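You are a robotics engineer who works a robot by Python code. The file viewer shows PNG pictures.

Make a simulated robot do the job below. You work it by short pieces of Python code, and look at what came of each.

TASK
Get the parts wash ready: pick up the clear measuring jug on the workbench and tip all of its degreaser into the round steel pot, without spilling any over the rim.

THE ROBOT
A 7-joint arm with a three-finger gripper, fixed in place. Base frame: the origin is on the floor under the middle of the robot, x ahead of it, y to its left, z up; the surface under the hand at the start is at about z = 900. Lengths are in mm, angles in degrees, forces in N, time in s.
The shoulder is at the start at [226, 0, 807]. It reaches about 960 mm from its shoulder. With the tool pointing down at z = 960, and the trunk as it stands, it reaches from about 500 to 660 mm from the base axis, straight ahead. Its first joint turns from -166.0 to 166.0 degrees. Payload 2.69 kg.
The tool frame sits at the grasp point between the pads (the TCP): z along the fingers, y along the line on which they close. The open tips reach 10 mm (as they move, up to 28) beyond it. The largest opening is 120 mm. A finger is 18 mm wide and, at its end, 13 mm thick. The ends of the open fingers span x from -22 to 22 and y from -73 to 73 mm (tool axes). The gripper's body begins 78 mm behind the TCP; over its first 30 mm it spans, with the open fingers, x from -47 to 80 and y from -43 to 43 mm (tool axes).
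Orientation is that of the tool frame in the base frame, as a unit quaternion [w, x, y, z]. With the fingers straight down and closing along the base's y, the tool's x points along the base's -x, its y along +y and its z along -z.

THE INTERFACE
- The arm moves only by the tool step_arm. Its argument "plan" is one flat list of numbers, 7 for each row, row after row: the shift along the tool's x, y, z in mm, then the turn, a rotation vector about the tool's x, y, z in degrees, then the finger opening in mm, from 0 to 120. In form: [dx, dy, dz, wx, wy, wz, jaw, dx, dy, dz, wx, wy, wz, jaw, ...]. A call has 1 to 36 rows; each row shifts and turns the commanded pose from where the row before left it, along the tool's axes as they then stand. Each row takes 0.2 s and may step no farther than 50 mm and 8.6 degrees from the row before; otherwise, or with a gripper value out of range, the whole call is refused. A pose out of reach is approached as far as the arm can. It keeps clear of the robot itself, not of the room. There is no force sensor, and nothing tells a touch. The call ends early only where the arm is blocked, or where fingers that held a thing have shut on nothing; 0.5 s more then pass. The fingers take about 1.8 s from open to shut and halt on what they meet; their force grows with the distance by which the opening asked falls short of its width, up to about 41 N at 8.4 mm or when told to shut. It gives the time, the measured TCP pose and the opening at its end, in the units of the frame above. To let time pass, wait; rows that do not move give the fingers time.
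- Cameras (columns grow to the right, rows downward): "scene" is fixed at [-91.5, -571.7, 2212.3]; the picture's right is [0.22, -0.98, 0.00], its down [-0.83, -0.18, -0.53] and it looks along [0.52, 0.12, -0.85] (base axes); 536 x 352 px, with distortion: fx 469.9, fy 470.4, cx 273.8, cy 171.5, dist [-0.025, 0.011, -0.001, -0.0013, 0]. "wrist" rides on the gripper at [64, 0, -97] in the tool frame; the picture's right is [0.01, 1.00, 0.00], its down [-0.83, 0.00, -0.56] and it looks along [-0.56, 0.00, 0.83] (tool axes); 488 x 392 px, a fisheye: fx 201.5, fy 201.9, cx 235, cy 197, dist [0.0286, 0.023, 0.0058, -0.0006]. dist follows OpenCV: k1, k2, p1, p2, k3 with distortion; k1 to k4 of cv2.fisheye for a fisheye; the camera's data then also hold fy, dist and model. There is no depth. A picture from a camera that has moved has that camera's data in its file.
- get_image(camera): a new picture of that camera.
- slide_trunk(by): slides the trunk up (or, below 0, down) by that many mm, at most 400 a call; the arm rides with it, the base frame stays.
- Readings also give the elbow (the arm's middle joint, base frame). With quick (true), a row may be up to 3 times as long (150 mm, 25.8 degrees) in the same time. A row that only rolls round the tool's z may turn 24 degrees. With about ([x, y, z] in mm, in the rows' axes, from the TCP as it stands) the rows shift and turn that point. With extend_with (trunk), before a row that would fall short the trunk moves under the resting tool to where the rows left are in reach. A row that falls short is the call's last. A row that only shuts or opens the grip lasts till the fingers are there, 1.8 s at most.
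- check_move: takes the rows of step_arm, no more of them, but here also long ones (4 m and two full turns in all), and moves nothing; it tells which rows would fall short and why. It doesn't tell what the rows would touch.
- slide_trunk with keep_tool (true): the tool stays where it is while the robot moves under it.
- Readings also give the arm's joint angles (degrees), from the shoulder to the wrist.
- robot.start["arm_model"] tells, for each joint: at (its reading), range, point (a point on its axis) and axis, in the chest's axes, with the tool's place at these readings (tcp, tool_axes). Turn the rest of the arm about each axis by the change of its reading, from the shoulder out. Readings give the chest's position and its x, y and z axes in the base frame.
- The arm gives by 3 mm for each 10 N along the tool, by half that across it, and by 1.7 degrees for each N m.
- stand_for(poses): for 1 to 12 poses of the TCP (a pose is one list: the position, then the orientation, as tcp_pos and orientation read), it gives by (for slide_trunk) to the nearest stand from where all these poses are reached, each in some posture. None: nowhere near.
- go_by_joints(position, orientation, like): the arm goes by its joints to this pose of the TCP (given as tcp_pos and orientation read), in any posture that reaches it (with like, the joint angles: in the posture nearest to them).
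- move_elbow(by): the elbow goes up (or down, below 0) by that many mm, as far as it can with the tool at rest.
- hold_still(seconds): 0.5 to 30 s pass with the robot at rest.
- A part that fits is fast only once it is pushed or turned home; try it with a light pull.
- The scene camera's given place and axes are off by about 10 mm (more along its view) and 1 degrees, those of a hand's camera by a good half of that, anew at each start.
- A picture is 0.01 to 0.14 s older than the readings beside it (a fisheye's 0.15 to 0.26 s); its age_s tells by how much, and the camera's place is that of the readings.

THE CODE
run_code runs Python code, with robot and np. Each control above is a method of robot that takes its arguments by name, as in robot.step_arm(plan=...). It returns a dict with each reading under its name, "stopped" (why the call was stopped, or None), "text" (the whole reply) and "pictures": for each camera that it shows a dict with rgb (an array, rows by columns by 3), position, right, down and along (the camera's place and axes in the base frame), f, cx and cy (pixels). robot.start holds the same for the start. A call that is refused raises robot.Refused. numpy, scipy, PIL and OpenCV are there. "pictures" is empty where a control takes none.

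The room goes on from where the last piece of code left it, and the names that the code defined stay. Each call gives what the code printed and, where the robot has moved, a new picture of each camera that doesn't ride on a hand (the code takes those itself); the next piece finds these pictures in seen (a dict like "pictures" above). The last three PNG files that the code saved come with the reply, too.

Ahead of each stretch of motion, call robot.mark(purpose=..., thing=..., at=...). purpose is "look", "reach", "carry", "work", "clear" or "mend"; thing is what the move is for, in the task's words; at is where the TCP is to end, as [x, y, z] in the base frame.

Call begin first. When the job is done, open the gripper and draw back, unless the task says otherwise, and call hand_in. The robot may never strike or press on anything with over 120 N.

Request:
begin()

```text
The code runs in /workdir/runs/start0.
t: 0.0
tcp_pos: [619.1, -84.4, 958.4]
orientation: [0.0, 0.0, 1.0, 0.0]
opening: 120.1
joint angles: [-45.4, 123.6, 59.1, 90.3, 52.2, 115.2, 116.8]
elbow: [454.5, 186.1, 1022.2]
trunk travel left (down, up): [-384.0, 229.0]
chest position: [125.5, 0.2, 806.8]
chest axes: [[1.0, 0.0, 0.0], [0.0, 1.0, 0.0], [0.0, 0.0, 1.0]]
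at 0 s; pictures: scene
```

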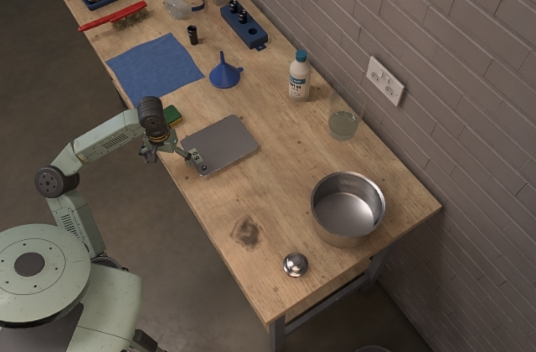

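```python
from PIL import Image
import cv2
print({k:v for k,v in robot.start.items() if k not in('pictures',)})
s=robot.get_image(camera='scene'); w=robot.get_image(camera='wrist')
print(s['text']); print(w['text'])
S=s['pictures']['scene']; W=w['pictures']['wrist']
print({k:v for k,v in S.items() if k!='rgb'}); print({k:v for k,v in W.items() if k!='rgb'})
Image.fromarray(S['rgb']).resize((1608,1056),Image.LANCZOS).save('s.png')
Image.fromarray(S['rgb'][60:180,290:410]).resize((960,960),Image.BICUBIC).save('sj.png')
Image.fromarray(W['rgb']).resize((976,784),Image.LANCZOS).save('w.png')
```

```text
{'stopped': None, 'text': 't: 0.0\ntcp_pos: [619.1, -84.4, 958.4]\norientation: [0.0, 0.0, 1.0, 0.0]\nopening: 120.1\njoint angles: [-45.4, 123.6, 59.1, 90.3, 52.2, 115.2, 116.8]\nelbow: [454.5, 186.1, 1022.2]\ntrunk travel left (down, up): [-384.0, 229.0]\nchest position: [125.5, 0.2, 806.8]\nchest axes: [[1.0, 0.0, 0.0], [0.0, 1.0, 0.0], [0.0, 0.0, 1.0]]', 't': 0.0, 'tcp_pos': [619.1, -84.4, 958.4], 'orientation': [0.0, 0.0, 1.0, 0.0], 'opening': 120.1, 'joint angles': [-45.4, 123.6, 59.1, 90.3, 52.2, 115.2, 116.8], 'elbow': [454.5, 186.1, 1022.2], 'trunk travel left (down, up)': [-384.0, 229.0], 'chest position': [125.5, 0.2, 806.8], 'chest axes': [[1.0, 0.0, 0.0], [0.0, 1.0, 0.0], [0.0, 0.0, 1.0]], 'arm_model': {'at': [-45.45, 123.58, 59.08, 90.28, 52.15, 115.16, 116.84], 'range': [[-164.0, 164.0], [-66.0, 124.0], [-147.0, 147.0], [2.0, 147.0], [-164.0, 164.0], [-115.0, 115.0], [-172.0, 172.0]], 'point': [[100.0, 0.0, 100.0], [100.0, 0.0, 0.0], [163.1, 64.1, 59.7], [324.9, 185.3, 214.2], [392.8, 113.2, 282.8], [492.9, -84.5, 387.0], [492.9, -84.5, 317.0]], 'axis': [[0.0, 0.0, -1.0], [0.7126, -0.7015, 0.0], [0.5845, 0.5937, 0.5531], [0.6991, -0.0224, -0.7147], [0.4091, -0.8073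, 0.4254], [0.892, 0.452, -0.0001], [0.0001, -0.0003, -1.0]], 'slides': [False, False, False, False, False, False, False], 'tcp': [492.9, -84.5, 151.6], 'tool_axes': [[-1.0, -0.0005, -0.0001], [-0.0005, 1.0, -0.0003], [0.0001, -0.0003, -1.0]]}}
taken
taken
{'position': array([ -91.5, -571.7, 2212.3]), 'right': array([ 0.2187, -0.9758,  0.    ]), 'down': array([-0.8255, -0.185 , -0.5333]), 'along': array([ 0.5204,  0.1166, -0.8459]), 'f': 469.9, 'cx': 273.8, 'cy': 171.5, 'fy': 470.4, 'dist': array([-0.025 ,  0.011 , -0.001 , -0.0013,  0.    ]), 'model': 'radial', 'age_s': 0.109}
{'position': array([ 555.2,  -85.4, 1055.4]), 'right': array([-0.0043,  1.    , -0.001 ]), 'down': array([0.8304, 0.0041, 0.5572]), 'along': array([ 0.5572,  0.0016, -0.8304]), 'f': 201.5, 'cx': 235.0, 'cy': 197.0, 'fy': 201.9, 'dist': array([ 0.0286,  0.023 ,  0.0058, -0.0006]), 'model': 'fisheye', 'age_s': 0.231}
at 0 s; pictures: s.png, sj.png, w.png
```

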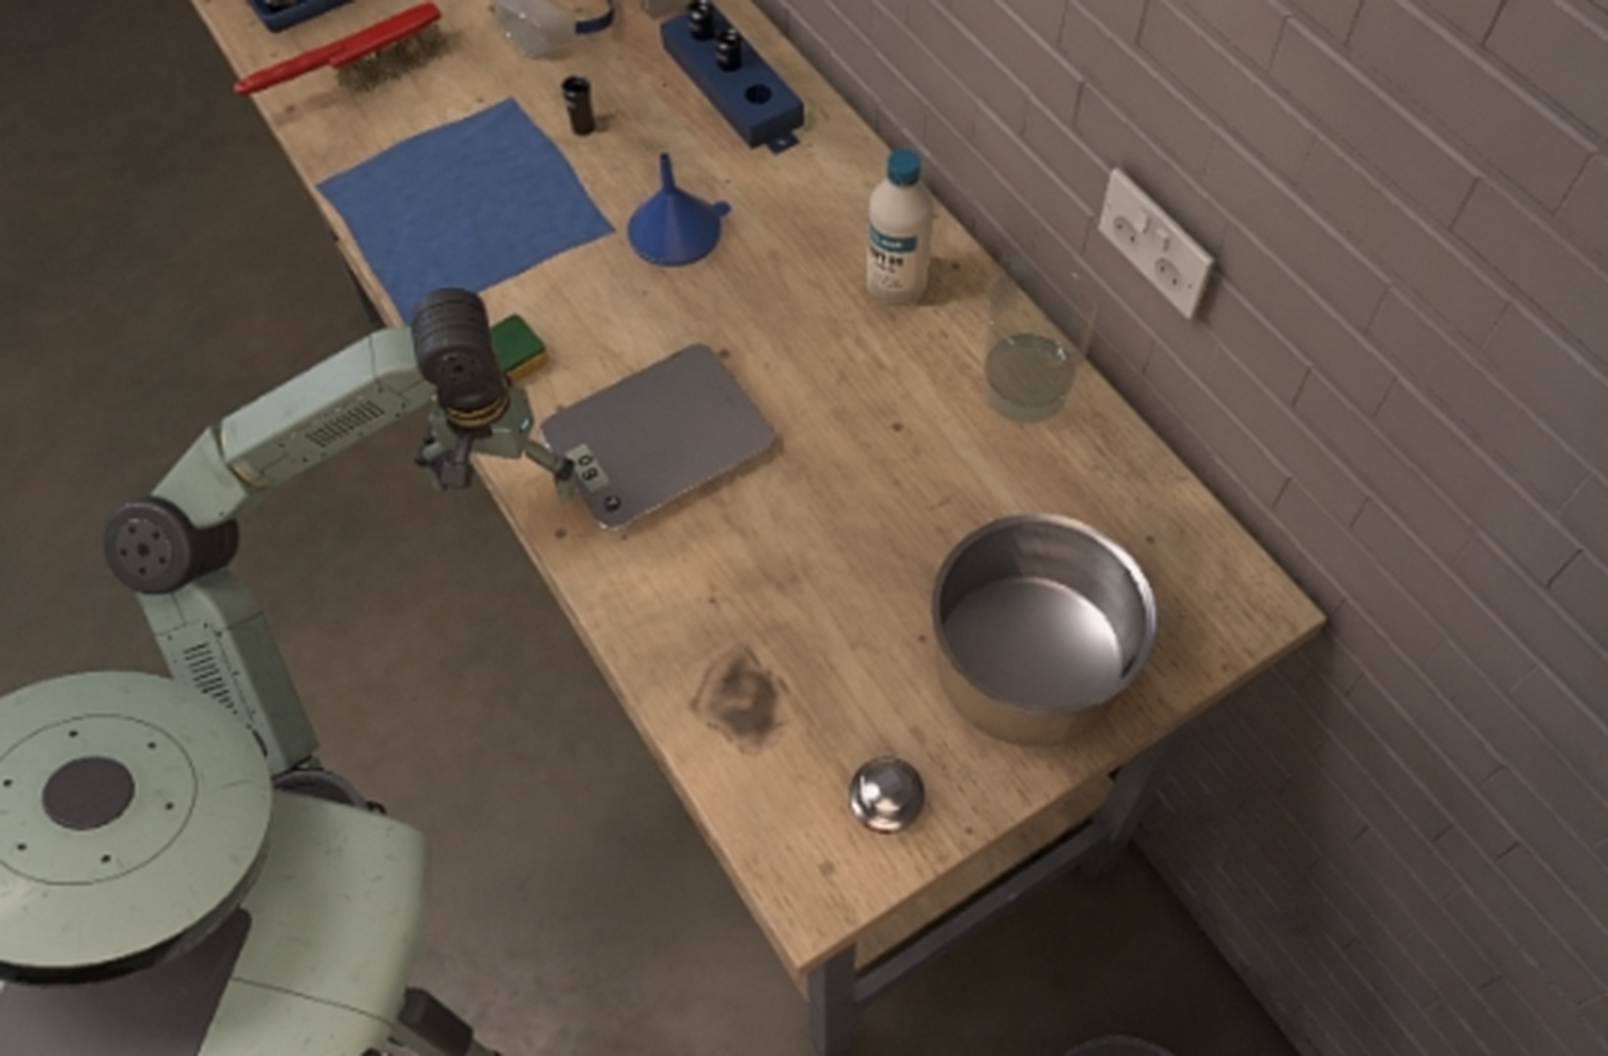

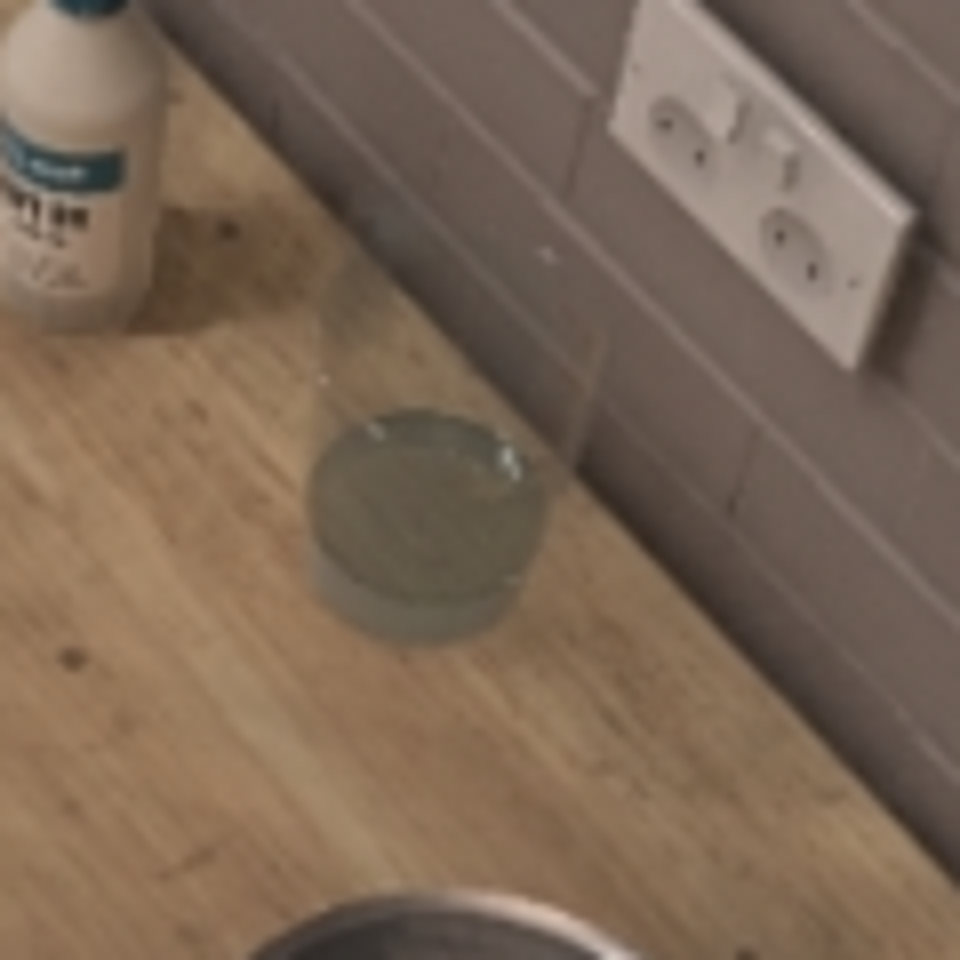

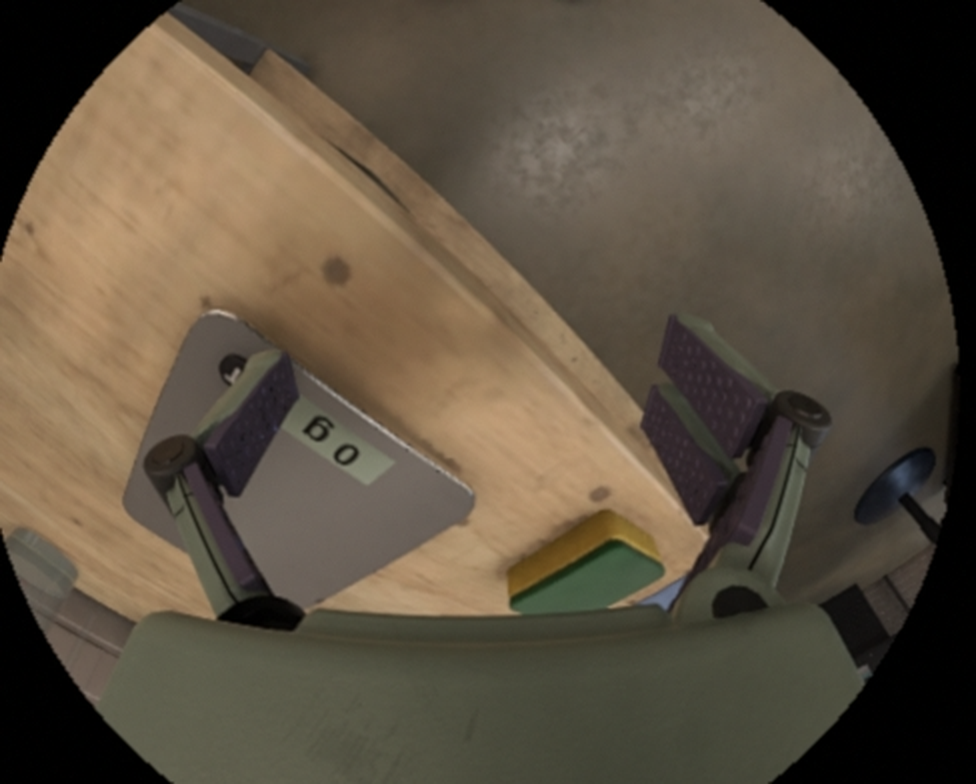

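```python
from scipy.spatial.transform import Rotation as Rot, Slerp
def Kof(c): return np.array([[c['f'],0,c['cx']],[0,c['fy'],c['cy']],[0,0,1.]])
def Rc(c):
    M=np.array([c['right'],c['down'],c['along']]).T
    u,_,v=np.linalg.svd(M); return u@v
def ray(c,uv):
    uv=np.array(uv,float).reshape(-1,1,2)
    if c['model']=='fisheye':
        xy=(uv[:,0]-[c['cx'],c['cy']])/[c['f'],c['fy']]
        td=np.linalg.norm(xy,axis=1); th=td.copy(); k=c['dist']
        for _ in range(30):
            th-= (th*(1+k[0]*th**2+k[1]*th**4+k[2]*th**6+k[3]*th**8)-td)/(1+3*k[0]*th**2+5*k[1]*th**4+7*k[2]*th**6+9*k[3]*th**8)
        d=np.c_[xy/np.maximum(td,1e-9)[:,None]*np.sin(th)[:,None],np.cos(th)]
    else:
        n=cv2.undistortPoints(uv,Kof(c),np.array(c['dist']))[:,0]
        d=np.c_[n,np.ones(len(n))]; d/=np.linalg.norm(d,axis=1)[:,None]
    return d@Rc(c).T
def onz(c,uv,z):
    d=ray(c,uv); p=np.array(c['position']); return p+d*((z-p[2])/d[:,2])[:,None]
def proj(c,P):
    P=np.array(P,float).reshape(-1,3); q=(P-c['position'])@Rc(c)
    if c['model']=='fisheye':
        r=np.linalg.norm(q[:,:2],axis=1); th=np.arctan2(r,q[:,2]); k=c['dist']
        td=th*(1+k[0]*th**2+k[1]*th**4+k[2]*th**6+k[3]*th**8)
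        return q[:,:2]/np.maximum(r,1e-9)[:,None]*td[:,None]*[c['f'],c['fy']]+[c['cx'],c['cy']]
    return cv2.projectPoints(q,np.zeros(3),np.zeros(3),Kof(c),np.array(c['dist']))[0][:,0]
np.set_printoptions(precision=1,suppress=True,linewidth=160)
def s3(x,y): return [(x+.5)/3-.5,(y+.5)/3-.5]
for n,p in dict(c1=(805,968),c2=(1326,618),e1=(195,0),w1=(752,0),jug=(1028,388),bottle=(896,282),pot=(1035,665),ball=(886,800),sc1=(612,528),sc2=(778,442),sc3=(705,343),sc4=(540,430),funnel=(673,230),sponge=(520,350)).items():
    print(n,onz(S,s3(*p),900))
print(proj(S,[619.1,-84.4,958.4])*3)
ims=[robot.get_image(camera='scene')['pictures']['scene']['rgb'].astype(float) for i in range(8)]
print(np.std(ims,axis=0).mean())
A=np.mean(ims,axis=0)
def crop(im,x0,y0,x1,y1,k,name,gain=1):
    a=im[y0:y1,x0:x1].astype(np.float32); m=a.mean((0,1))
    a=(a-m)*gain+(m if gain==1 else 120)
    a=cv2.resize(a.astype(np.float32),None,fx=k,fy=k,interpolation=cv2.INTER_CUBIC)
    a=np.clip(a,0,255).astype(np.uint8)
    if name: Image.fromarray(a).save(name)
    return a
crop(A,315,70,385,150,12,'sj.png',2.5)
crop(A,300,160,400,260,10,'sp.png',1);
```

```text
c1 [[ 233.7 -482.7  900. ]]
c2 [[ 707.2 -938.2  900. ]]
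e1 [[1372.6  680.8  900. ]]
w1 [[1545.2 -101.8  900. ]]
jug [[ 939.9 -586.7  900. ]]
bottle [[1066.3 -405.   900. ]]
pot [[ 585.8 -645.   900. ]]
ball [[ 408.8 -523.4  900. ]]
sc1 [[ 649.6 -169.7  900. ]]
sc2 [[ 801.1 -319.9  900. ]]
sc3 [[ 922.2 -201.1  900. ]]
sc4 [[757.8 -50.2 900. ]]
funnel [[1089.7 -113.9  900. ]]
sponge [[863.8  10.8 900. ]]
[[518.1 506.8]]
0.6910743068476572
at 0 s; pictures: sj.png, sp.png
```

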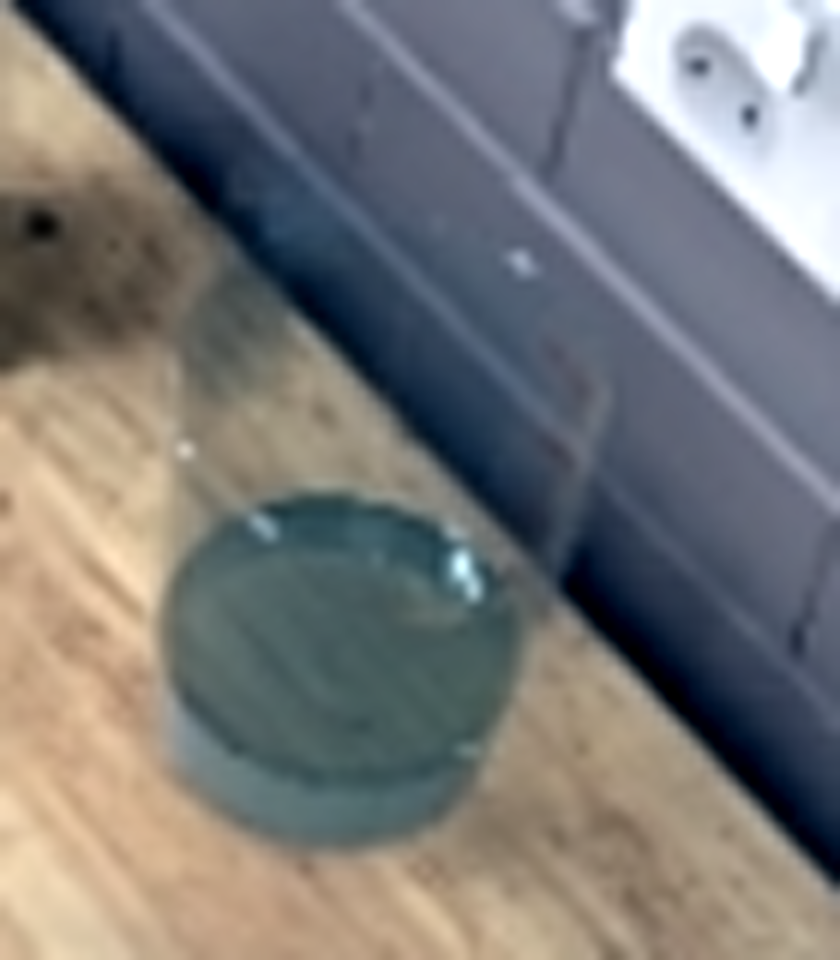

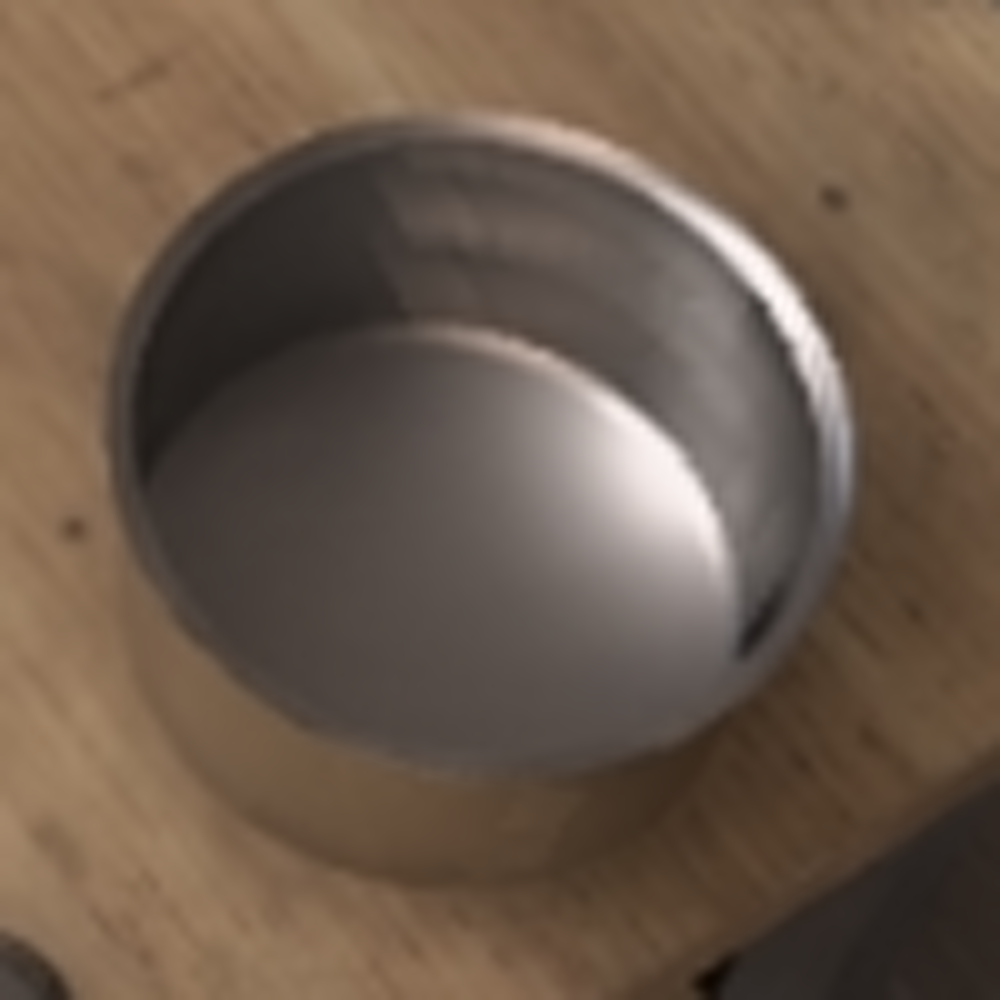

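```python
from scipy.optimize import least_squares
def uncrop(pts,x0,y0,k): return (np.array(pts,float)+.5)/k-.5+[x0,y0]
def fitc(P):
    A_=np.c_[2*P[:,:2],np.ones(len(P))]; b=(P[:,:2]**2).sum(1); x=np.linalg.lstsq(A_,b,rcond=None)[0]
    r=np.sqrt(x[2]+x[0]**2+x[1]**2); return x[:2],round(r,1),round(np.std(np.linalg.norm(P[:,:2]-x[:2],axis=1)),2)
potrim=uncrop([(107,430),(135,310),(230,180),(340,125),(460,112),(600,135),(730,210),(820,320),(857,460),(830,590),(750,695),(650,760),(520,780),(380,760),(250,690),(150,580)],300,160,10)
potbot=uncrop([(128,640),(170,735),(260,825),(360,872),(470,888),(580,868),(680,805)],300,160,10)
potin=uncrop([(150,480),(220,390),(320,340),(430,325),(540,345),(640,410),(710,500),(740,600)],300,160,10)
print('bot',fitc(onz(S,potbot,900)),fitc(onz(S,potin,904)))
for z in (980,990,1000,1010,1020,1030): print(z,fitc(onz(S,potrim,z)))
liq=uncrop([(160,630),(190,550),(250,505),(330,490),(420,510),(490,560),(523,635),(495,720),(430,772),(350,787),(270,770),(195,715)],315,70,12)
bot=uncrop([(168,750),(210,805),(270,840),(335,853),(400,838),(455,795)],315,70,12)
print('jb',fitc(onz(S,bot,900)))
for z in (920,930,940,950,960): print(z,fitc(onz(S,liq,z)))
rim=uncrop([(175,350),(185,447),(262,525),(520,260),(610,390),(580,470),(440,210)],315,70,12)
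for z in (1020,1040,1060,1080,1100): print(z,fitc(onz(S,rim,z)))
ims=[robot.get_image(camera='scene')['pictures']['scene']['rgb'].astype(float) for i in range(24)]
A=np.mean(ims,axis=0)
# chroma
ch=(A[...,1]-A[...,0])/(A.sum(2))
c=ch[70:150,315:385]; c=(c-np.percentile(c,1))/(np.percentile(c,97)-np.percentile(c,1))*255
Image.fromarray(np.clip(cv2.resize(c,None,fx=12,fy=12,interpolation=cv2.INTER_CUBIC),0,255).astype(np.uint8)).save('sj2.png')
crop(W['rgb'],0,240,90,360,8,'wj.png',2);
```

```text
bot (array([ 594.1, -640.1]), np.float64(98.9), np.float64(0.09)) (array([ 592.6, -638.5]), np.float64(94.4), np.float64(0.57))
980 (array([ 607.7, -640.9]), np.float64(112.3), np.float64(0.99))
990 (array([ 602.1, -640.3]), np.float64(111.4), np.float64(0.98))
1000 (array([ 596.4, -639.8]), np.float64(110.5), np.float64(0.98))
1010 (array([ 590.7, -639.2]), np.float64(109.6), np.float64(0.97))
1020 (array([ 585. , -638.6]), np.float64(108.7), np.float64(0.96))
1030 (array([ 579.4, -638.1]), np.float64(107.7), np.float64(0.95))
jb (array([ 934.9, -583.4]), np.float64(45.3), np.float64(0.48))
920 (array([ 952.8, -584.7]), np.float64(53.5), np.float64(0.82))
930 (array([ 944.8, -584.6]), np.float64(53.0), np.float64(0.81))
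940 (array([ 936.7, -584.5]), np.float64(52.6), np.float64(0.81))
950 (array([ 928.6, -584.4]), np.float64(52.2), np.float64(0.8))
960 (array([ 920.5, -584.3]), np.float64(51.8), np.float64(0.79))
1020 (array([ 964.1, -582.8]), np.float64(61.8), np.float64(2.27))
1040 (array([ 946.4, -582.6]), np.float64(60.8), np.float64(2.23))
1060 (array([ 928.7, -582.5]), np.float64(59.8), np.float64(2.2))
1080 (array([ 911. , -582.3]), np.float64(58.7), np.float64(2.16))
1100 (array([ 893.3, -582.1]), np.float64(57.7), np.float64(2.12))
at 0 s; pictures: sj2.png, wj.png
```

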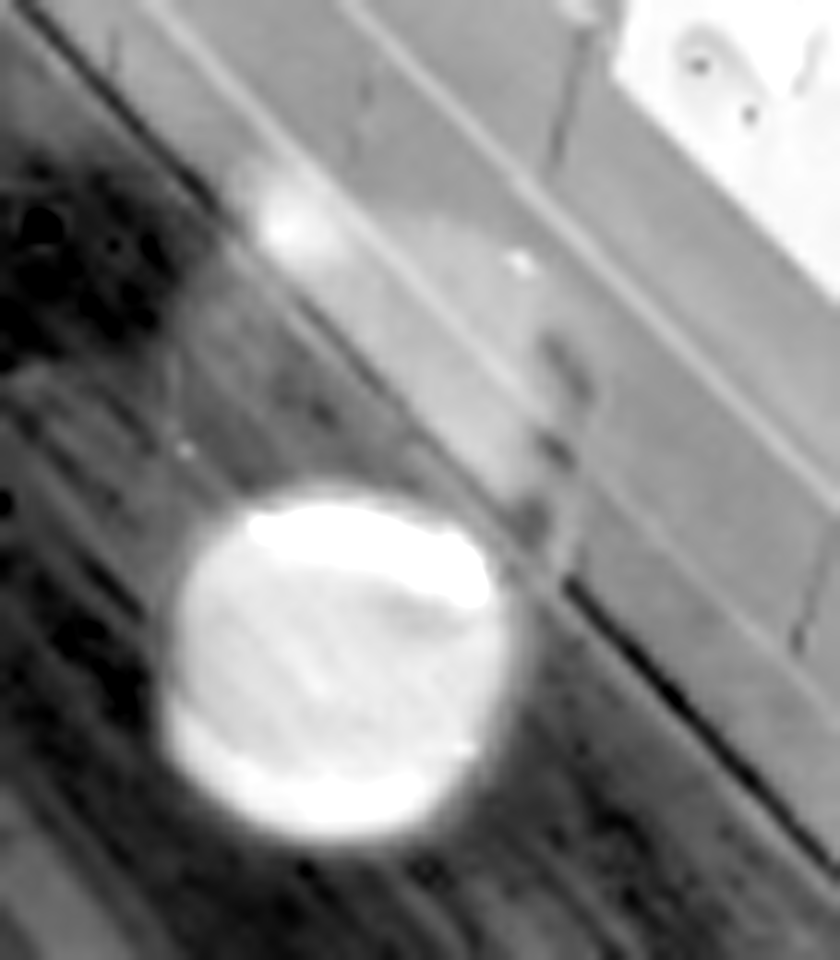

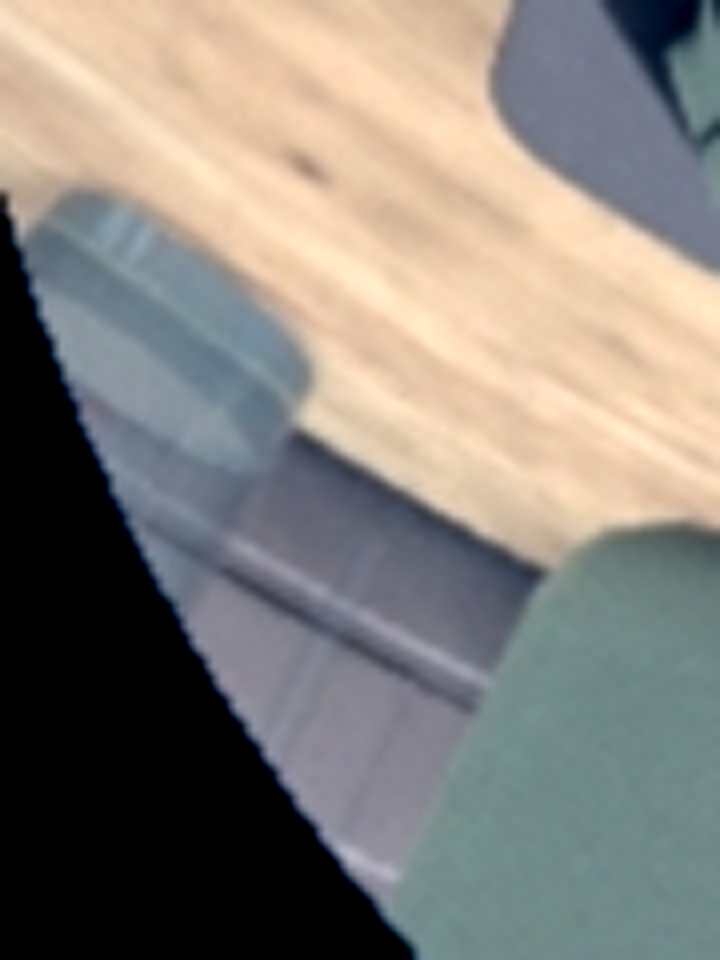

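```python
am=robot.start['arm_model']
q0=np.array(am['at']); PT=np.array(am['point']); AX=np.array(am['axis']); AX/=np.linalg.norm(AX,axis=1)[:,None]; RG=np.array(am['range'])
T0=np.array(am['tcp']); R0=np.array(am['tool_axes']).T
chest0=np.array(robot.start['chest position'])
def fk(q,chest=chest0,allp=False):
    R=np.eye(3); t=np.zeros(3); pts=[]
    for i in range(7):
        pts.append(R@PT[i]+t+chest)
        Ri=Rot.from_rotvec(AX[i]*np.radians(q[i]-q0[i])).as_matrix()
        t=t+R@(PT[i]-Ri@PT[i]); R=R@Ri
    p=R@T0+t+chest
    return (p,R@R0,np.array(pts)) if allp else (p,R@R0)
def ik(p,R,qs,chest=chest0,w=0.02):
    qs=np.clip(qs,RG[:,0]+.01,RG[:,1]-.01)
    def f(q):
        pp,RR=fk(q,chest)
        return np.r_[pp-p,np.degrees(Rot.from_matrix(RR@R.T).as_rotvec())*4,w*(q-qs)]
    r=least_squares(f,qs,bounds=(RG[:,0],RG[:,1]))
    return r.x,np.linalg.norm(r.fun[:6])
def Rside(yaw,pitch,roll=0):
    # z along heading yaw, pitched down; x up (camera on top)
    y_,p_=np.radians([yaw,pitch])
    z=np.array([np.cos(y_)*np.cos(p_),np.sin(y_)*np.cos(p_),-np.sin(p_)])
    x=np.array([np.cos(y_)*np.sin(p_),np.sin(y_)*np.sin(p_),np.cos(p_)])
    return np.array([x,np.cross(z,x),z]).T@Rot.from_euler('z',roll,degrees=True).as_matrix()
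def quat(R):
    q=Rot.from_matrix(R).as_quat(); return [float(q[3]),float(q[0]),float(q[1]),float(q[2])]
def Rq(q): return Rot.from_quat([q[1],q[2],q[3],q[0]]).as_matrix()
J=np.array([937,-584,965.])
rng=np.random.default_rng(0)
for dz in (0,120,220):
  for roll in (0,180):
    for pitch in (0,15):
        ch=chest0+[0,0,dz]
        q,e=ik(J,Rside(-40,pitch,roll),q0,ch)
        print(dz,roll,pitch,q,round(e,1),fk(q,ch,True)[2][3])
print(fk(np.zeros(7),chest0,True))
print(robot.stand_for(poses=[list(J)+quat(Rside(-40,10))]))
```

```text
0 0 0 [ 27.9  87.5  35.5  38.3 163.2  30.3 -21.2] 0.1 [ 534.9 -186.7  819.5]
0 0 15 [ 33.3 107.7  92.1  11.1  93.6  32.   -9. ] 3.2 [ 492.8 -217.9  915.2]
0 180 0 [ 19.6 102.   85.   38.3 143.9  22.5 124.6] 0.0 [ 544.8 -150.6  884.9]
0 180 15 [ 33.1 107.8  93.1  11.6  92.9  31.9 170.5] 3.2 [ 493.6 -216.9  915.3]
120 0 0 [ 15.5  92.5  85.6  46.9 164.   22.8 -72.2] 8.8 [ 562.6 -129.5  945.1]
120 0 15 [ 22.7  86.5  54.7  40.2 147.2  37.8 -26.1] 0.1 [ 547.  -165.5  925.4]
120 180 0 [ 15.4  93.7  88.2  46.9 164.   22.7 104.8] 8.8 [ 562.3 -129.5  950.9]
120 180 15 [ 18.9  99.7  92.8  40.3 124.2  28.1 135.7] 0.0 [ 550.1 -148.   985.7]
220 0 0 [ 17.3  75.   67.6  47.2  12.  -21.  105.2] 0.0 [ 550.9 -135.7  946.6]
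220 0 15 [ 24.9  72.7  40.6  44.4 162.5  34.8 -22.8] 0.1 [ 534.7 -168.9  945.4]
220 180 0 [ 27.8  64.6  25.7  45.  164.   16.4 172. ] 17.6 [ 517.8 -171.5  900.9]
220 180 15 [ 17.   89.3  88.5  44.4 144.3  26.3 124.5] 0.0 [ 559.4 -138.7 1023.5]
(array([ 225.3,    0.2, -148.6]), array([[-1.,  0., -0.],
       [ 0.,  1., -0.],
       [ 0., -0., -1.]]), array([[225.5,   0.2, 906.8],
       [225.5,   0.2, 806.8],
       [225.5,   0.2, 698.8],
       [260.8,   0.2, 446.9],
       [225.4,   0.2, 331.7],
       [225.4,   0.2,  86.8],
       [225.4,   0.2,  16.8]]))
{'stopped': None, 'text': 'by: None', 'by': None, 'pictures': {}}
at 0 s; pictures: scene
```

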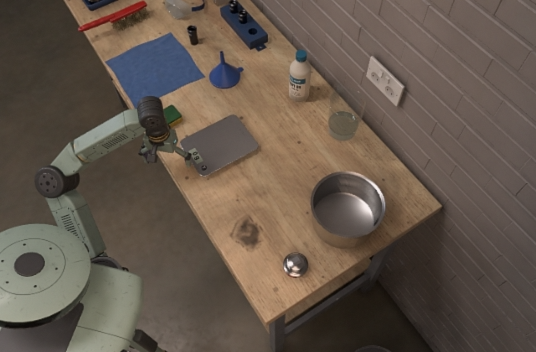

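```python
def sf(p,R): return robot.stand_for(poses=[[float(v) for v in p]+quat(R)])['by']
u=np.array([np.cos(np.radians(-40)),np.sin(np.radians(-40)),0])
for back in (0,15,30,50,80,120):
    print(back,[(pi,ro,sf(J-u*back,Rside(-40,pi,ro))) for pi in (0,10,25) for ro in (0,180)])
```

```text
0 [(0, 0, 100.0), (0, 180, 100.0), (10, 0, None), (10, 180, None), (25, 0, None), (25, 180, None)]
15 [(0, 0, 100.0), (0, 180, 100.0), (10, 0, 200.0), (10, 180, 200.0), (25, 0, None), (25, 180, None)]
30 [(0, 0, 100.0), (0, 180, 100.0), (10, 0, 200.0), (10, 180, 200.0), (25, 0, 200.0), (25, 180, 200.0)]
50 [(0, 0, 100.0), (0, 180, 100.0), (10, 0, 200.0), (10, 180, 200.0), (25, 0, 200.0), (25, 180, 200.0)]
80 [(0, 0, 100.0), (0, 180, 100.0), (10, 0, 200.0), (10, 180, 200.0), (25, 0, 200.0), (25, 180, 200.0)]
120 [(0, 0, 100.0), (0, 180, 100.0), (10, 0, 100.0), (10, 180, 100.0), (25, 0, 200.0), (25, 180, 200.0)]
at 0 s; pictures: scene
```

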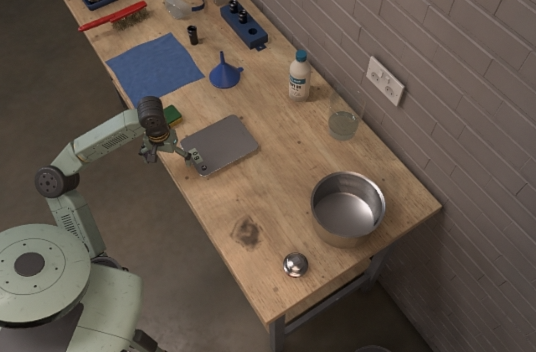

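```python
def overlay(c,im,box,k,name,sets,gain=1):
    x0,y0,x1,y1=box
    a=crop(im,x0,y0,x1,y1,k,None,gain).copy()
    for P,col in sets:
        for uv in proj(c,P):
            x,y=(uv-[x0,y0]+.5)*k-.5
            if np.isfinite(x): cv2.circle(a,(int(round(x)),int(round(y))),2,col,-1)
    Image.fromarray(a).save(name)
p0=np.array(robot.start['tcp_pos']); Rs=Rq(robot.start['orientation'])
tips=np.array([[0,-66,10],[13,66,10],[-13,66,10],[0,0,0],[0,0,-78],[64,0,-97],[0,0,-235]])@Rs.T+p0
def w2(x,y): return [(x+.5)/2-.5,(y+.5)/2-.5]
feat=onz(W,[w2(336,270),w2(599,494),w2(30,229),w2(206,301),w2(77,521),w2(163,18),w2(440,268),w2(700,540)],900)
print(feat)
overlay(S,A,(120,80,320,260),6,'o.png',[(tips,(255,0,0)),(feat,(0,255,0)),(fk(q0,chest0,True)[2],(0,0,255))])
print(onz(S,[s3(560,533),s3(712,600),s3(897,427),s3(723,353)],900))
```

```text
[[ 599.  -140.   900. ]
 [ 729.8   -8.9  900. ]
 [ 556.5 -316.   900. ]
 [ 608.4 -206.9  900. ]
 [ 807.  -461.4  900. ]
 [ 487.2 -203.3  900. ]
 [ 599.6  -97.4  900. ]
 [ 789.    86.5  900. ]]
[[ 631.  -116.1  900. ]
 [ 586.9 -299.7  900. ]
 [ 851.3 -448.   900. ]
 [ 912.2 -225.9  900. ]]
at 0 s; pictures: o.png
```

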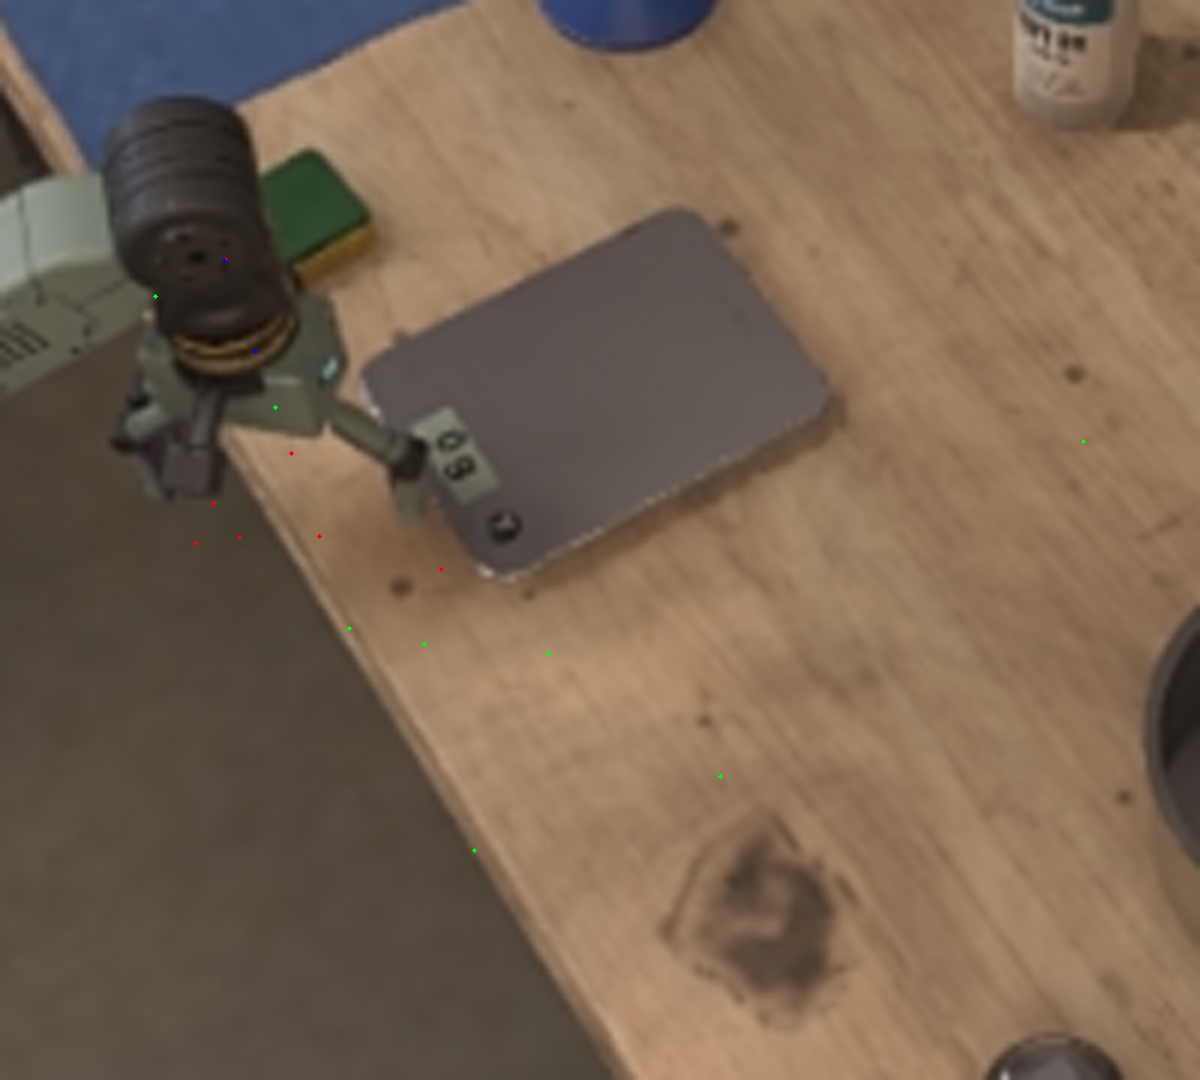

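```python
def adj(c,rv,dp,local=False):
    c2=dict(c); R=Rc(c)
    R=R@Rot.from_rotvec(np.radians(rv)).as_matrix()
    c2['right'],c2['down'],c2['along']=R.T; c2['position']=np.array(c['position'])+Rc(c)@np.array(dp); return c2
ws=np.array([w2(336,270),w2(30,229),w2(206,301),w2(77,521)])
ss=uncrop([(401,586),(705,720),(528,594),(1074,374)],120,80,6)
tipuv=uncrop([(412,520),(160,495)],120,80,6)
def f(x):
    Sc=adj(S,x[:3],x[3:6]); Wc=adj(W,x[6:9],x[9:12]); z=900+x[12]
    P=onz(Sc,ss,z)
    return np.r_[(proj(Wc,P)-ws).ravel()/1.0,(proj(Sc,tips[:2])-tipuv).ravel()/1.0,x[:3]/1,x[3:6]/10,x[6:9]/.5,x[9:12]/4,x[12]/4]
r=least_squares(f,np.zeros(13)); print(r.x,r.fun)
Sc=adj(S,r.x[:3],r.x[3:6]); zt=900+r.x[12]
print('jb',fitc(onz(Sc,bot,zt)),fitc(onz(Sc,liq,zt+41)),fitc(onz(Sc,rim,zt+152)))
print('pot',fitc(onz(Sc,potbot,zt)),fitc(onz(Sc,potrim,zt+105)))
for n,p in dict(c1=(805,968),c2=(1326,618),e1=(195,0),w1=(752,0),bottle=(896,282),ball=(886,800),sc1=(612,528),sc2=(778,442),sc3=(705,343),sc4=(540,430),funnel=(673,230),sponge=(520,350)).items():
    print(n,onz(Sc,s3(*p),zt))
```

```text
[-1.   0.5  0.3  1.6  1.5  2.2 -0.1 -0.  -0.1 -0.7  4.6 -0.2 -0.8] [-0.2  0.2 -0.3 -0.4  0.2  0.3  0.3  0.1 -0.3 -0.4  0.6 -0.4 -1.   0.5  0.3  0.2  0.1  0.2 -0.2 -0.  -0.1 -0.2  1.1 -0.  -0.2]
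jb (array([ 899.6, -605.5]), np.float64(44.9), np.float64(0.43)) (array([ 900. , -606.5]), np.float64(51.5), np.float64(0.6)) (array([ 900.2, -603.5]), np.float64(58.9), np.float64(1.97))
pot (array([ 566.6, -658.7]), np.float64(98.4), np.float64(0.09)) (array([ 566. , -657.4]), np.float64(108.4), np.float64(0.73))
c1 [[ 210.9 -499.4  899.2]]
c2 [[ 675.3 -955.5  899.2]]
e1 [[1321.7  619.8  899.2]]
w1 [[1487.6 -141.2  899.2]]
bottle [[1026.8 -431.4  899.2]]
ball [[ 383.7 -541.6  899.2]]
sc1 [[ 621.9 -194.9  899.2]]
sc2 [[ 769.2 -344.7  899.2]]
sc3 [[ 887.3 -229.5  899.2]]
sc4 [[727.9 -79.1 899.2]]
funnel [[1049.8 -146.4  899.2]]
sponge [[831.2 -21.  899.2]]
at 0 s; pictures: none, as the robot has not moved
```

```python
JC=np.array([900,-606.]); POT=np.array([566.3,-658.])
def rows_from(poses,p,R,jaw):
    rows=[]
    for i,(pp,RR) in enumerate(poses):
        d=R.T@(pp-p); w_=np.degrees(Rot.from_matrix(R.T@RR).as_rotvec())
        rows.append(list(d)+list(w_)+[jaw[i] if hasattr(jaw,'__len__') else jaw]); p,R=pp,RR
    return np.array(rows)
def flat(rows): return [round(float(v),3) for v in np.array(rows).ravel()]
def stats(rows): print(len(rows),'rows; max shift',np.linalg.norm(rows[:,:3],axis=1).max().round(1),'max turn',np.linalg.norm(rows[:,3:6],axis=1).max().round(2))
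u=np.array([np.cos(np.radians(-42)),np.sin(np.radians(-42)),0])
ch=chest0+[0,0,170]
Ppre=np.r_[JC,1000]-u*185; Rpre=Rside(-42,6)
for seed in ([0,90,80,80,140,50,-50],[0,110,120,80,120,50,-50],q0):
    qp,e=ik(Ppre,Rpre,np.array(seed,float),ch); print(qp,e,fk(qp,ch,True)[2][3])
qp,e=ik(Ppre,Rpre,np.array([0,100,95,80,140,50,-50.]),ch)
for s_ in np.linspace(0,1,11):
    q=q0+(qp-q0)*s_; p,R,pts=fk(q,ch,True); print(p,np.round(R[:,2],2).tolist(),np.round(R[:,0],2).tolist(),pts[3],pts[5])
for pi in (0,3,6,10):
    print(pi,sf(np.r_[JC,960],Rside(-42,pi)),ik(np.r_[JC,960],Rside(-42,pi),qp,ch))
```

```text
[-11.4 100.4  90.3 105.8 164.   52.  -88.7] 2.807993607260814 [ 579.6   35.7 1041.4]
[-11.4 100.9  90.7 105.8 164.   51.8 -89.3] 2.8050897507154553 [ 579.    35.5 1044.3]
[-11.4 102.7  92.6 105.9 -14.6 -51.4  87.2] 0.029686272015996697 [ 577.    34.9 1054.5]
[ 618.4  -84.3 1128.4] [0.0, -0.0, -1.0] [-1.0, -0.0, -0.0] [ 450.4  185.5 1191. ] [ 618.4  -84.3 1363.8]
[ 668.1 -103.3 1101.3] [0.15, 0.01, -0.99] [-0.92, -0.37, -0.14] [ 468.5  177.3 1177.8] [ 632.6 -104.7 1334. ]
[ 715.3 -124.7 1078.6] [0.3, 0.01, -0.95] [-0.71, -0.67, -0.23] [ 485.9  167.3 1164.1] [ 643.6 -127.2 1302.8]
[ 758.1 -150.1 1060.8] [0.46, 0.01, -0.89] [-0.43, -0.87, -0.23] [ 502.4  155.6 1150. ] [ 651.  -151.4 1270.4]
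[ 794.4 -181.  1047.7] [0.59, -0.02, -0.8] [-0.18, -0.98, -0.11] [ 517.8  142.2 1135.5] [ 654.6 -176.9 1237.1]
[ 822.  -218.6 1038.7] [0.71, -0.07, -0.7] [0.01, -0.99, 0.1] [ 531.9  127.4 1120.7] [ 654.1 -203.  1203. ]
[ 838.7 -263.  1032.4] [0.8, -0.14, -0.58] [0.09, -0.93, 0.36] [ 544.7  111.2 1105.6] [ 649.5 -229.4 1168.3]
[ 842.5 -313.7 1027.2] [0.86, -0.25, -0.45] [0.1, -0.78, 0.61] [ 556.    93.7 1090.2] [ 640.5 -255.4 1133.2]
[ 831.6 -369.  1021.4] [0.87, -0.38, -0.33] [0.06, -0.57, 0.82] [ 565.5   75.2 1074.5] [ 627.4 -280.5 1098. ]
[ 805.  -426.4 1013.2] [0.83, -0.52, -0.21] [0.04, -0.32, 0.95] [ 573.4   55.8 1058.7] [ 610.1 -304.1 1062.9]
[ 762.6 -482.2 1000.9] [0.74, -0.66, -0.12] [0.09, -0.08, 0.99] [ 579.3   35.6 1042.7] [ 588.9 -325.7 1028.2]
0 100.0 (array([ 66.5,  76.8, -69.8,  53.2, 164. ,  25.6,  80.6]), np.float64(16.441200203802097))
3 100.0 (array([ 15.7,  96.5, 100.8,  53.4, 164. ,  25.8, -88.2]), np.float64(13.054166735961912))
6 100.0 (array([ 15.4,  96.6, 101.3,  54.2, 164. ,  26.2, -88.7]), np.float64(1.5417036817977399))
10 200.0 (array([ 15.6,  96. ,  97.4,  53.2, 153.1,  27.1, -75.2]), np.float64(0.01866006478899936))
at 0 s; pictures: scene
```

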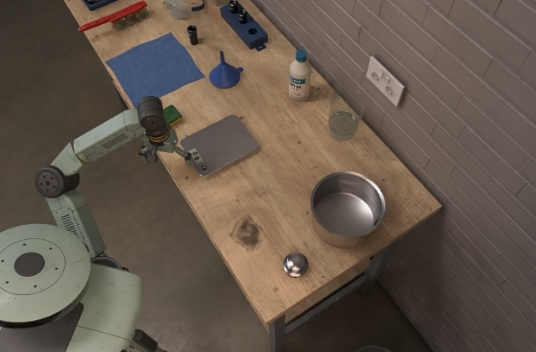

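```python
print(onz(Sc,uncrop([(245,165)],315,70,12),1052)[0,:2]-JC)
ch=chest0+[0,0,150]
Ppre=np.r_[JC,990]-u*175; Rpre=Rside(-42,6)
qp,e=ik(Ppre,Rpre,np.array([-11,104,95,105,-14,-51,87.]),ch); print(qp,e)
for s_ in np.linspace(0,1,11):
    q=q0+(qp-q0)*s_; p,R,pts=fk(q,ch,True); print(p,np.round(R[:,2],2).tolist(),np.round(R[:,0],2).tolist(),pts[3],pts[5])
for pi in (0,3,6,10):
    q,e=ik(np.r_[JC,960],Rside(-42,pi),qp,ch); print(pi,q,e,fk(q,ch,True)[2][3])
for yaw,ro,P in ((-65,0,[470,-700,1100]),(-65,-125,[480,-700,1150]),(-55,0,[660,-590,1100]),(-55,125,[650,-600,1150])):
    q,e=ik(np.array(P),Rside(yaw,6,ro),qp+[20,0,0,0,0,0,ro],ch); print(yaw,ro,q,e,fk(q,ch,True)[2][3])
```

```text
[65.3 49.5]
[-10.3 104.7  93.2 103.5 -16.1 -49.8  86.7] 0.000589538999705368
[ 618.4  -84.3 1108.4] [0.0, -0.0, -1.0] [-1.0, -0.0, -0.0] [ 450.4  185.5 1171. ] [ 618.4  -84.3 1343.8]
[ 621.6 -171.3 1088.9] [-0.05, -0.28, -0.96] [-1.0, 0.03, 0.04] [ 467.9  175.8 1159.8] [ 632.6 -106.5 1314.9]
[ 616.2 -254.1 1086.3] [-0.12, -0.53, -0.84] [-0.99, 0.03, 0.12] [ 484.6  164.5 1148.2] [ 643.5 -130.4 1284.7]
[ 610.3 -327.4 1097.5] [-0.17, -0.73, -0.66] [-0.97, 0.01, 0.24] [ 500.5  151.7 1136.4] [ 651.1 -155.7 1253.3]
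[ 611.3 -388.3 1116.1] [-0.18, -0.88, -0.44] [-0.92, -0.0, 0.39] [ 515.2  137.4 1124.2] [ 654.9 -182.  1220.9]
[ 623.8 -435.8 1133.8] [-0.13, -0.96, -0.23] [-0.83, -0.02, 0.56] [ 528.8  121.7 1111.8] [ 654.9 -208.8 1187.6]
[ 648.6 -470.7 1141.7] [-0.01, -1.0, -0.05] [-0.7, -0.03, 0.72] [ 541.1  104.8 1099.1] [ 650.9 -235.6 1153.7]
[ 682.3 -493.5 1132.8] [0.17, -0.98, 0.06] [-0.52, -0.04, 0.85] [ 551.9   86.8 1086.2] [ 642.9 -261.8 1119.2]
[ 718.8 -504.6 1103.4] [0.37, -0.92, 0.08] [-0.32, -0.05, 0.95] [ 561.2   67.8 1073.1] [ 631.  -287.  1084.4]
[ 750.3 -503.4 1054.1] [0.57, -0.82, 0.02] [-0.12, -0.06, 0.99] [ 568.9   48.  1059.8] [ 615.3 -310.6 1049.4]
[ 769.9 -488.9  990. ] [0.74, -0.67, -0.1] [0.08, -0.07, 0.99] [ 574.8   27.6 1046.4] [ 596.  -332.2 1014.6]
0 [ 14.6  93.   95.3  54.9  -0.6 -27.4  84.4] 0.013782141506700313 [ 564.6 -124.4  972.7]
3 [ 14.8  95.3  97.4  54.7  -9.4 -26.9  89.4] 0.012695059829859603 [ 563.4 -125.4  985.5]
6 [ 15.2  97.5  99.5  54.1 -18.6 -26.5  94.8] 0.014403659388633113 [ 561.4 -127.4  997.8]
10 [ 16.   99.7 101.2  52.7 -31.3 -26.2 103.9] 0.021130339731561403 [ 558.1 -131.4 1010.4]
-65 0 [ 22.2 115.2  87.7  95.6 -32.6 -53.4  94.1] 0.005350665206900876 [ 513.1 -155.3 1111.4]
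-65 -125 [ 22.  118.8  85.1  90.6 -39.9 -50.8 -24.9] 0.008510460026257325 [ 503.5 -150.  1132.7]
-55 0 [  0.4 115.8  87.2  97.9 -33.6 -43.9  94.9] 0.006499713285096577 [ 548.6  -37.3 1115. ]
-55 125 [ -0.4 124.  100.   95.2   3.  -29.3 172. ] 73.0596726363419 [ 527.6  -32.5 1153. ]
at 0 s; pictures: none, as the robot has not moved
```

```python
robot.mark(purpose='reach',thing='clear measuring jug',at=[float(v) for v in Ppre])
r=robot.slide_trunk(by=150); print(r['text'])
r=robot.go_by_joints(position=[float(v) for v in Ppre],orientation=quat(Rpre),like=[float(v) for v in qp]); print(r['text'])
def grab(cam,n=6):
    L=[robot.get_image(camera=cam)['pictures'][cam] for i in range(n)]
    c=dict(L[-1]); c['rgb']=np.mean([l['rgb'].astype(float) for l in L[1:]],axis=0); return c
W1=grab('wrist'); S1=grab('scene')
crop(W1['rgb'],0,0,488,392,2.5,'w.png');
```

```text
t: 2.4
tcp_pos: [619.2, -85.0, 1108.1]
orientation: [0.0, -0.001, 1.0, 0.0]
opening: 120.1
joint angles: [-45.5, 123.5, 59.1, 90.3, 52.2, 115.2, 116.8]
elbow: [452.0, 187.5, 1170.6]
trunk travel left (down, up): [-534.0, 79.0]
chest position: [125.1, 0.2, 955.6]
chest axes: [[1.0, 0.0, -0.0001], [0.0, 1.0, 0.0], [0.0001, 0.0, 1.0]]
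t: 6.6
tcp_pos: [769.7, -489.2, 990.1]
orientation: [0.24, 0.693, -0.267, 0.625]
opening: 120.1
joint angles: [-10.2, 104.6, 93.1, 103.6, -16.1, -49.9, 86.8]
elbow: [575.5, 27.2, 1048.5]
trunk travel left (down, up): [-534.0, 79.0]
chest position: [125.0, 0.2, 956.1]
chest axes: [[1.0, 0.0, 0.0], [0.0, 1.0, 0.0001], [0.0, -0.0001, 1.0]]
at 7 s; pictures: scene, w.png
```

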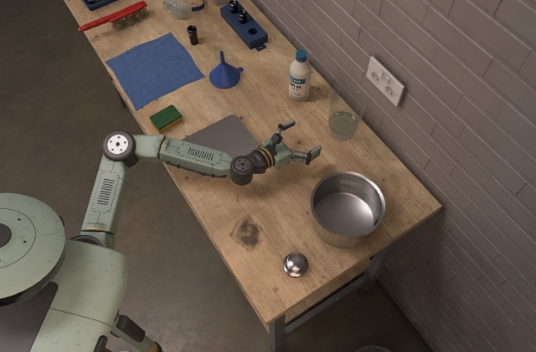

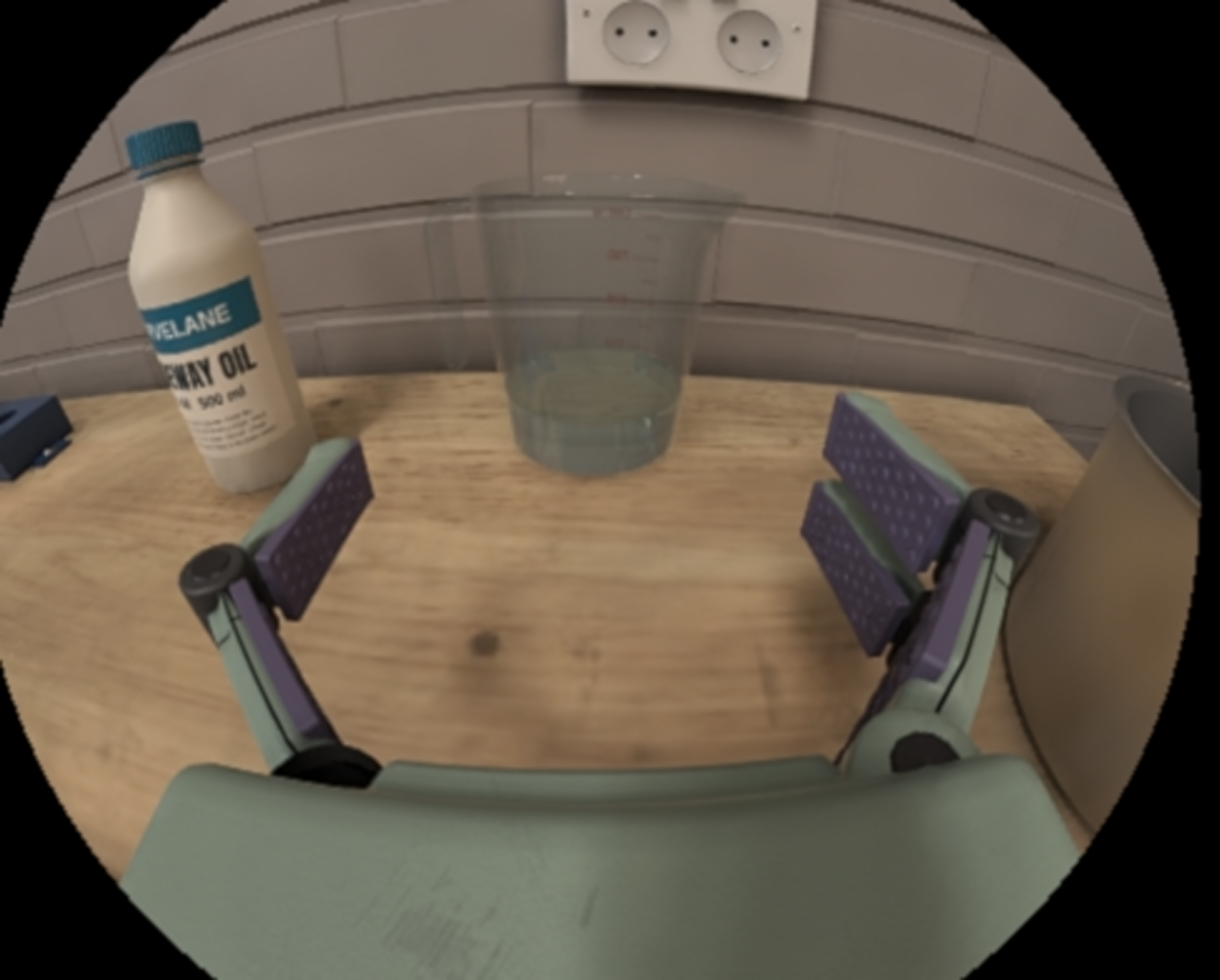

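```python
W1=grab('wrist',24)
crop(W1['rgb'],155,55,315,200,7,'wj.png',3)
# rectified view on the vertical plane through the jug's centre
def plane_view(c,org,ex,ey,xr,yr,k,name,gain=2.5,grid=10):
    xs=np.arange(xr[0],xr[1],1/k); ys=np.arange(yr[1],yr[0],-1/k)
    X,Y=np.meshgrid(xs,ys); P=np.array(org)+X[...,None]*np.array(ex)+Y[...,None]*np.array(ey)
    uv=proj(c,P.reshape(-1,3)).reshape(X.shape+(2,)).astype(np.float32)
    a=cv2.remap(c['rgb'].astype(np.float32),uv[...,0],uv[...,1],cv2.INTER_CUBIC)
    a=np.clip((a-np.median(a,axis=(0,1)))*gain+(120 if gain!=1 else np.median(a,axis=(0,1))),0,255).astype(np.uint8).copy()
    for x in range(int(np.ceil(xr[0]/grid)*grid),int(xr[1]),grid):
        for y in range(int(np.ceil(yr[0]/grid)*grid),int(yr[1]),grid):
            cv2.circle(a,(int((x-xr[0])*k),int((yr[1]-y)*k)),1,(255,255,0),-1)
        if x%(2*grid)==0: cv2.putText(a,str(x),(int((x-xr[0])*k)-10,12),0,.4,(255,255,0),1)
    for y in range(int(np.ceil(yr[0]/grid)*grid),int(yr[1]),grid): cv2.putText(a,str(y),(2,int((yr[1]-y)*k)+4),0,.4,(255,255,0),1)
    Image.fromarray(a).save(name); return a
v=np.cross(u,[0,0,1])
plane_view(W1,np.r_[JC,0],v,[0,0,1],(-130,110),(870,1080),5,'pv.png',3.5);
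print({k:v_ for k,v_ in W1.items() if k!='rgb'})
```

```text
{'position': array([ 703.8, -429.6, 1063.4]), 'right': array([-0.7, -0.7,  0. ]), 'down': array([-0.5,  0.4, -0.8]), 'along': array([ 0.6, -0.5, -0.6]), 'f': 201.5, 'cx': 235.0, 'cy': 197.0, 'fy': 201.9, 'dist': array([ 0.,  0.,  0., -0.]), 'model': 'fisheye', 'age_s': 0.233}
at 7 s; pictures: wj.png, pv.png
```

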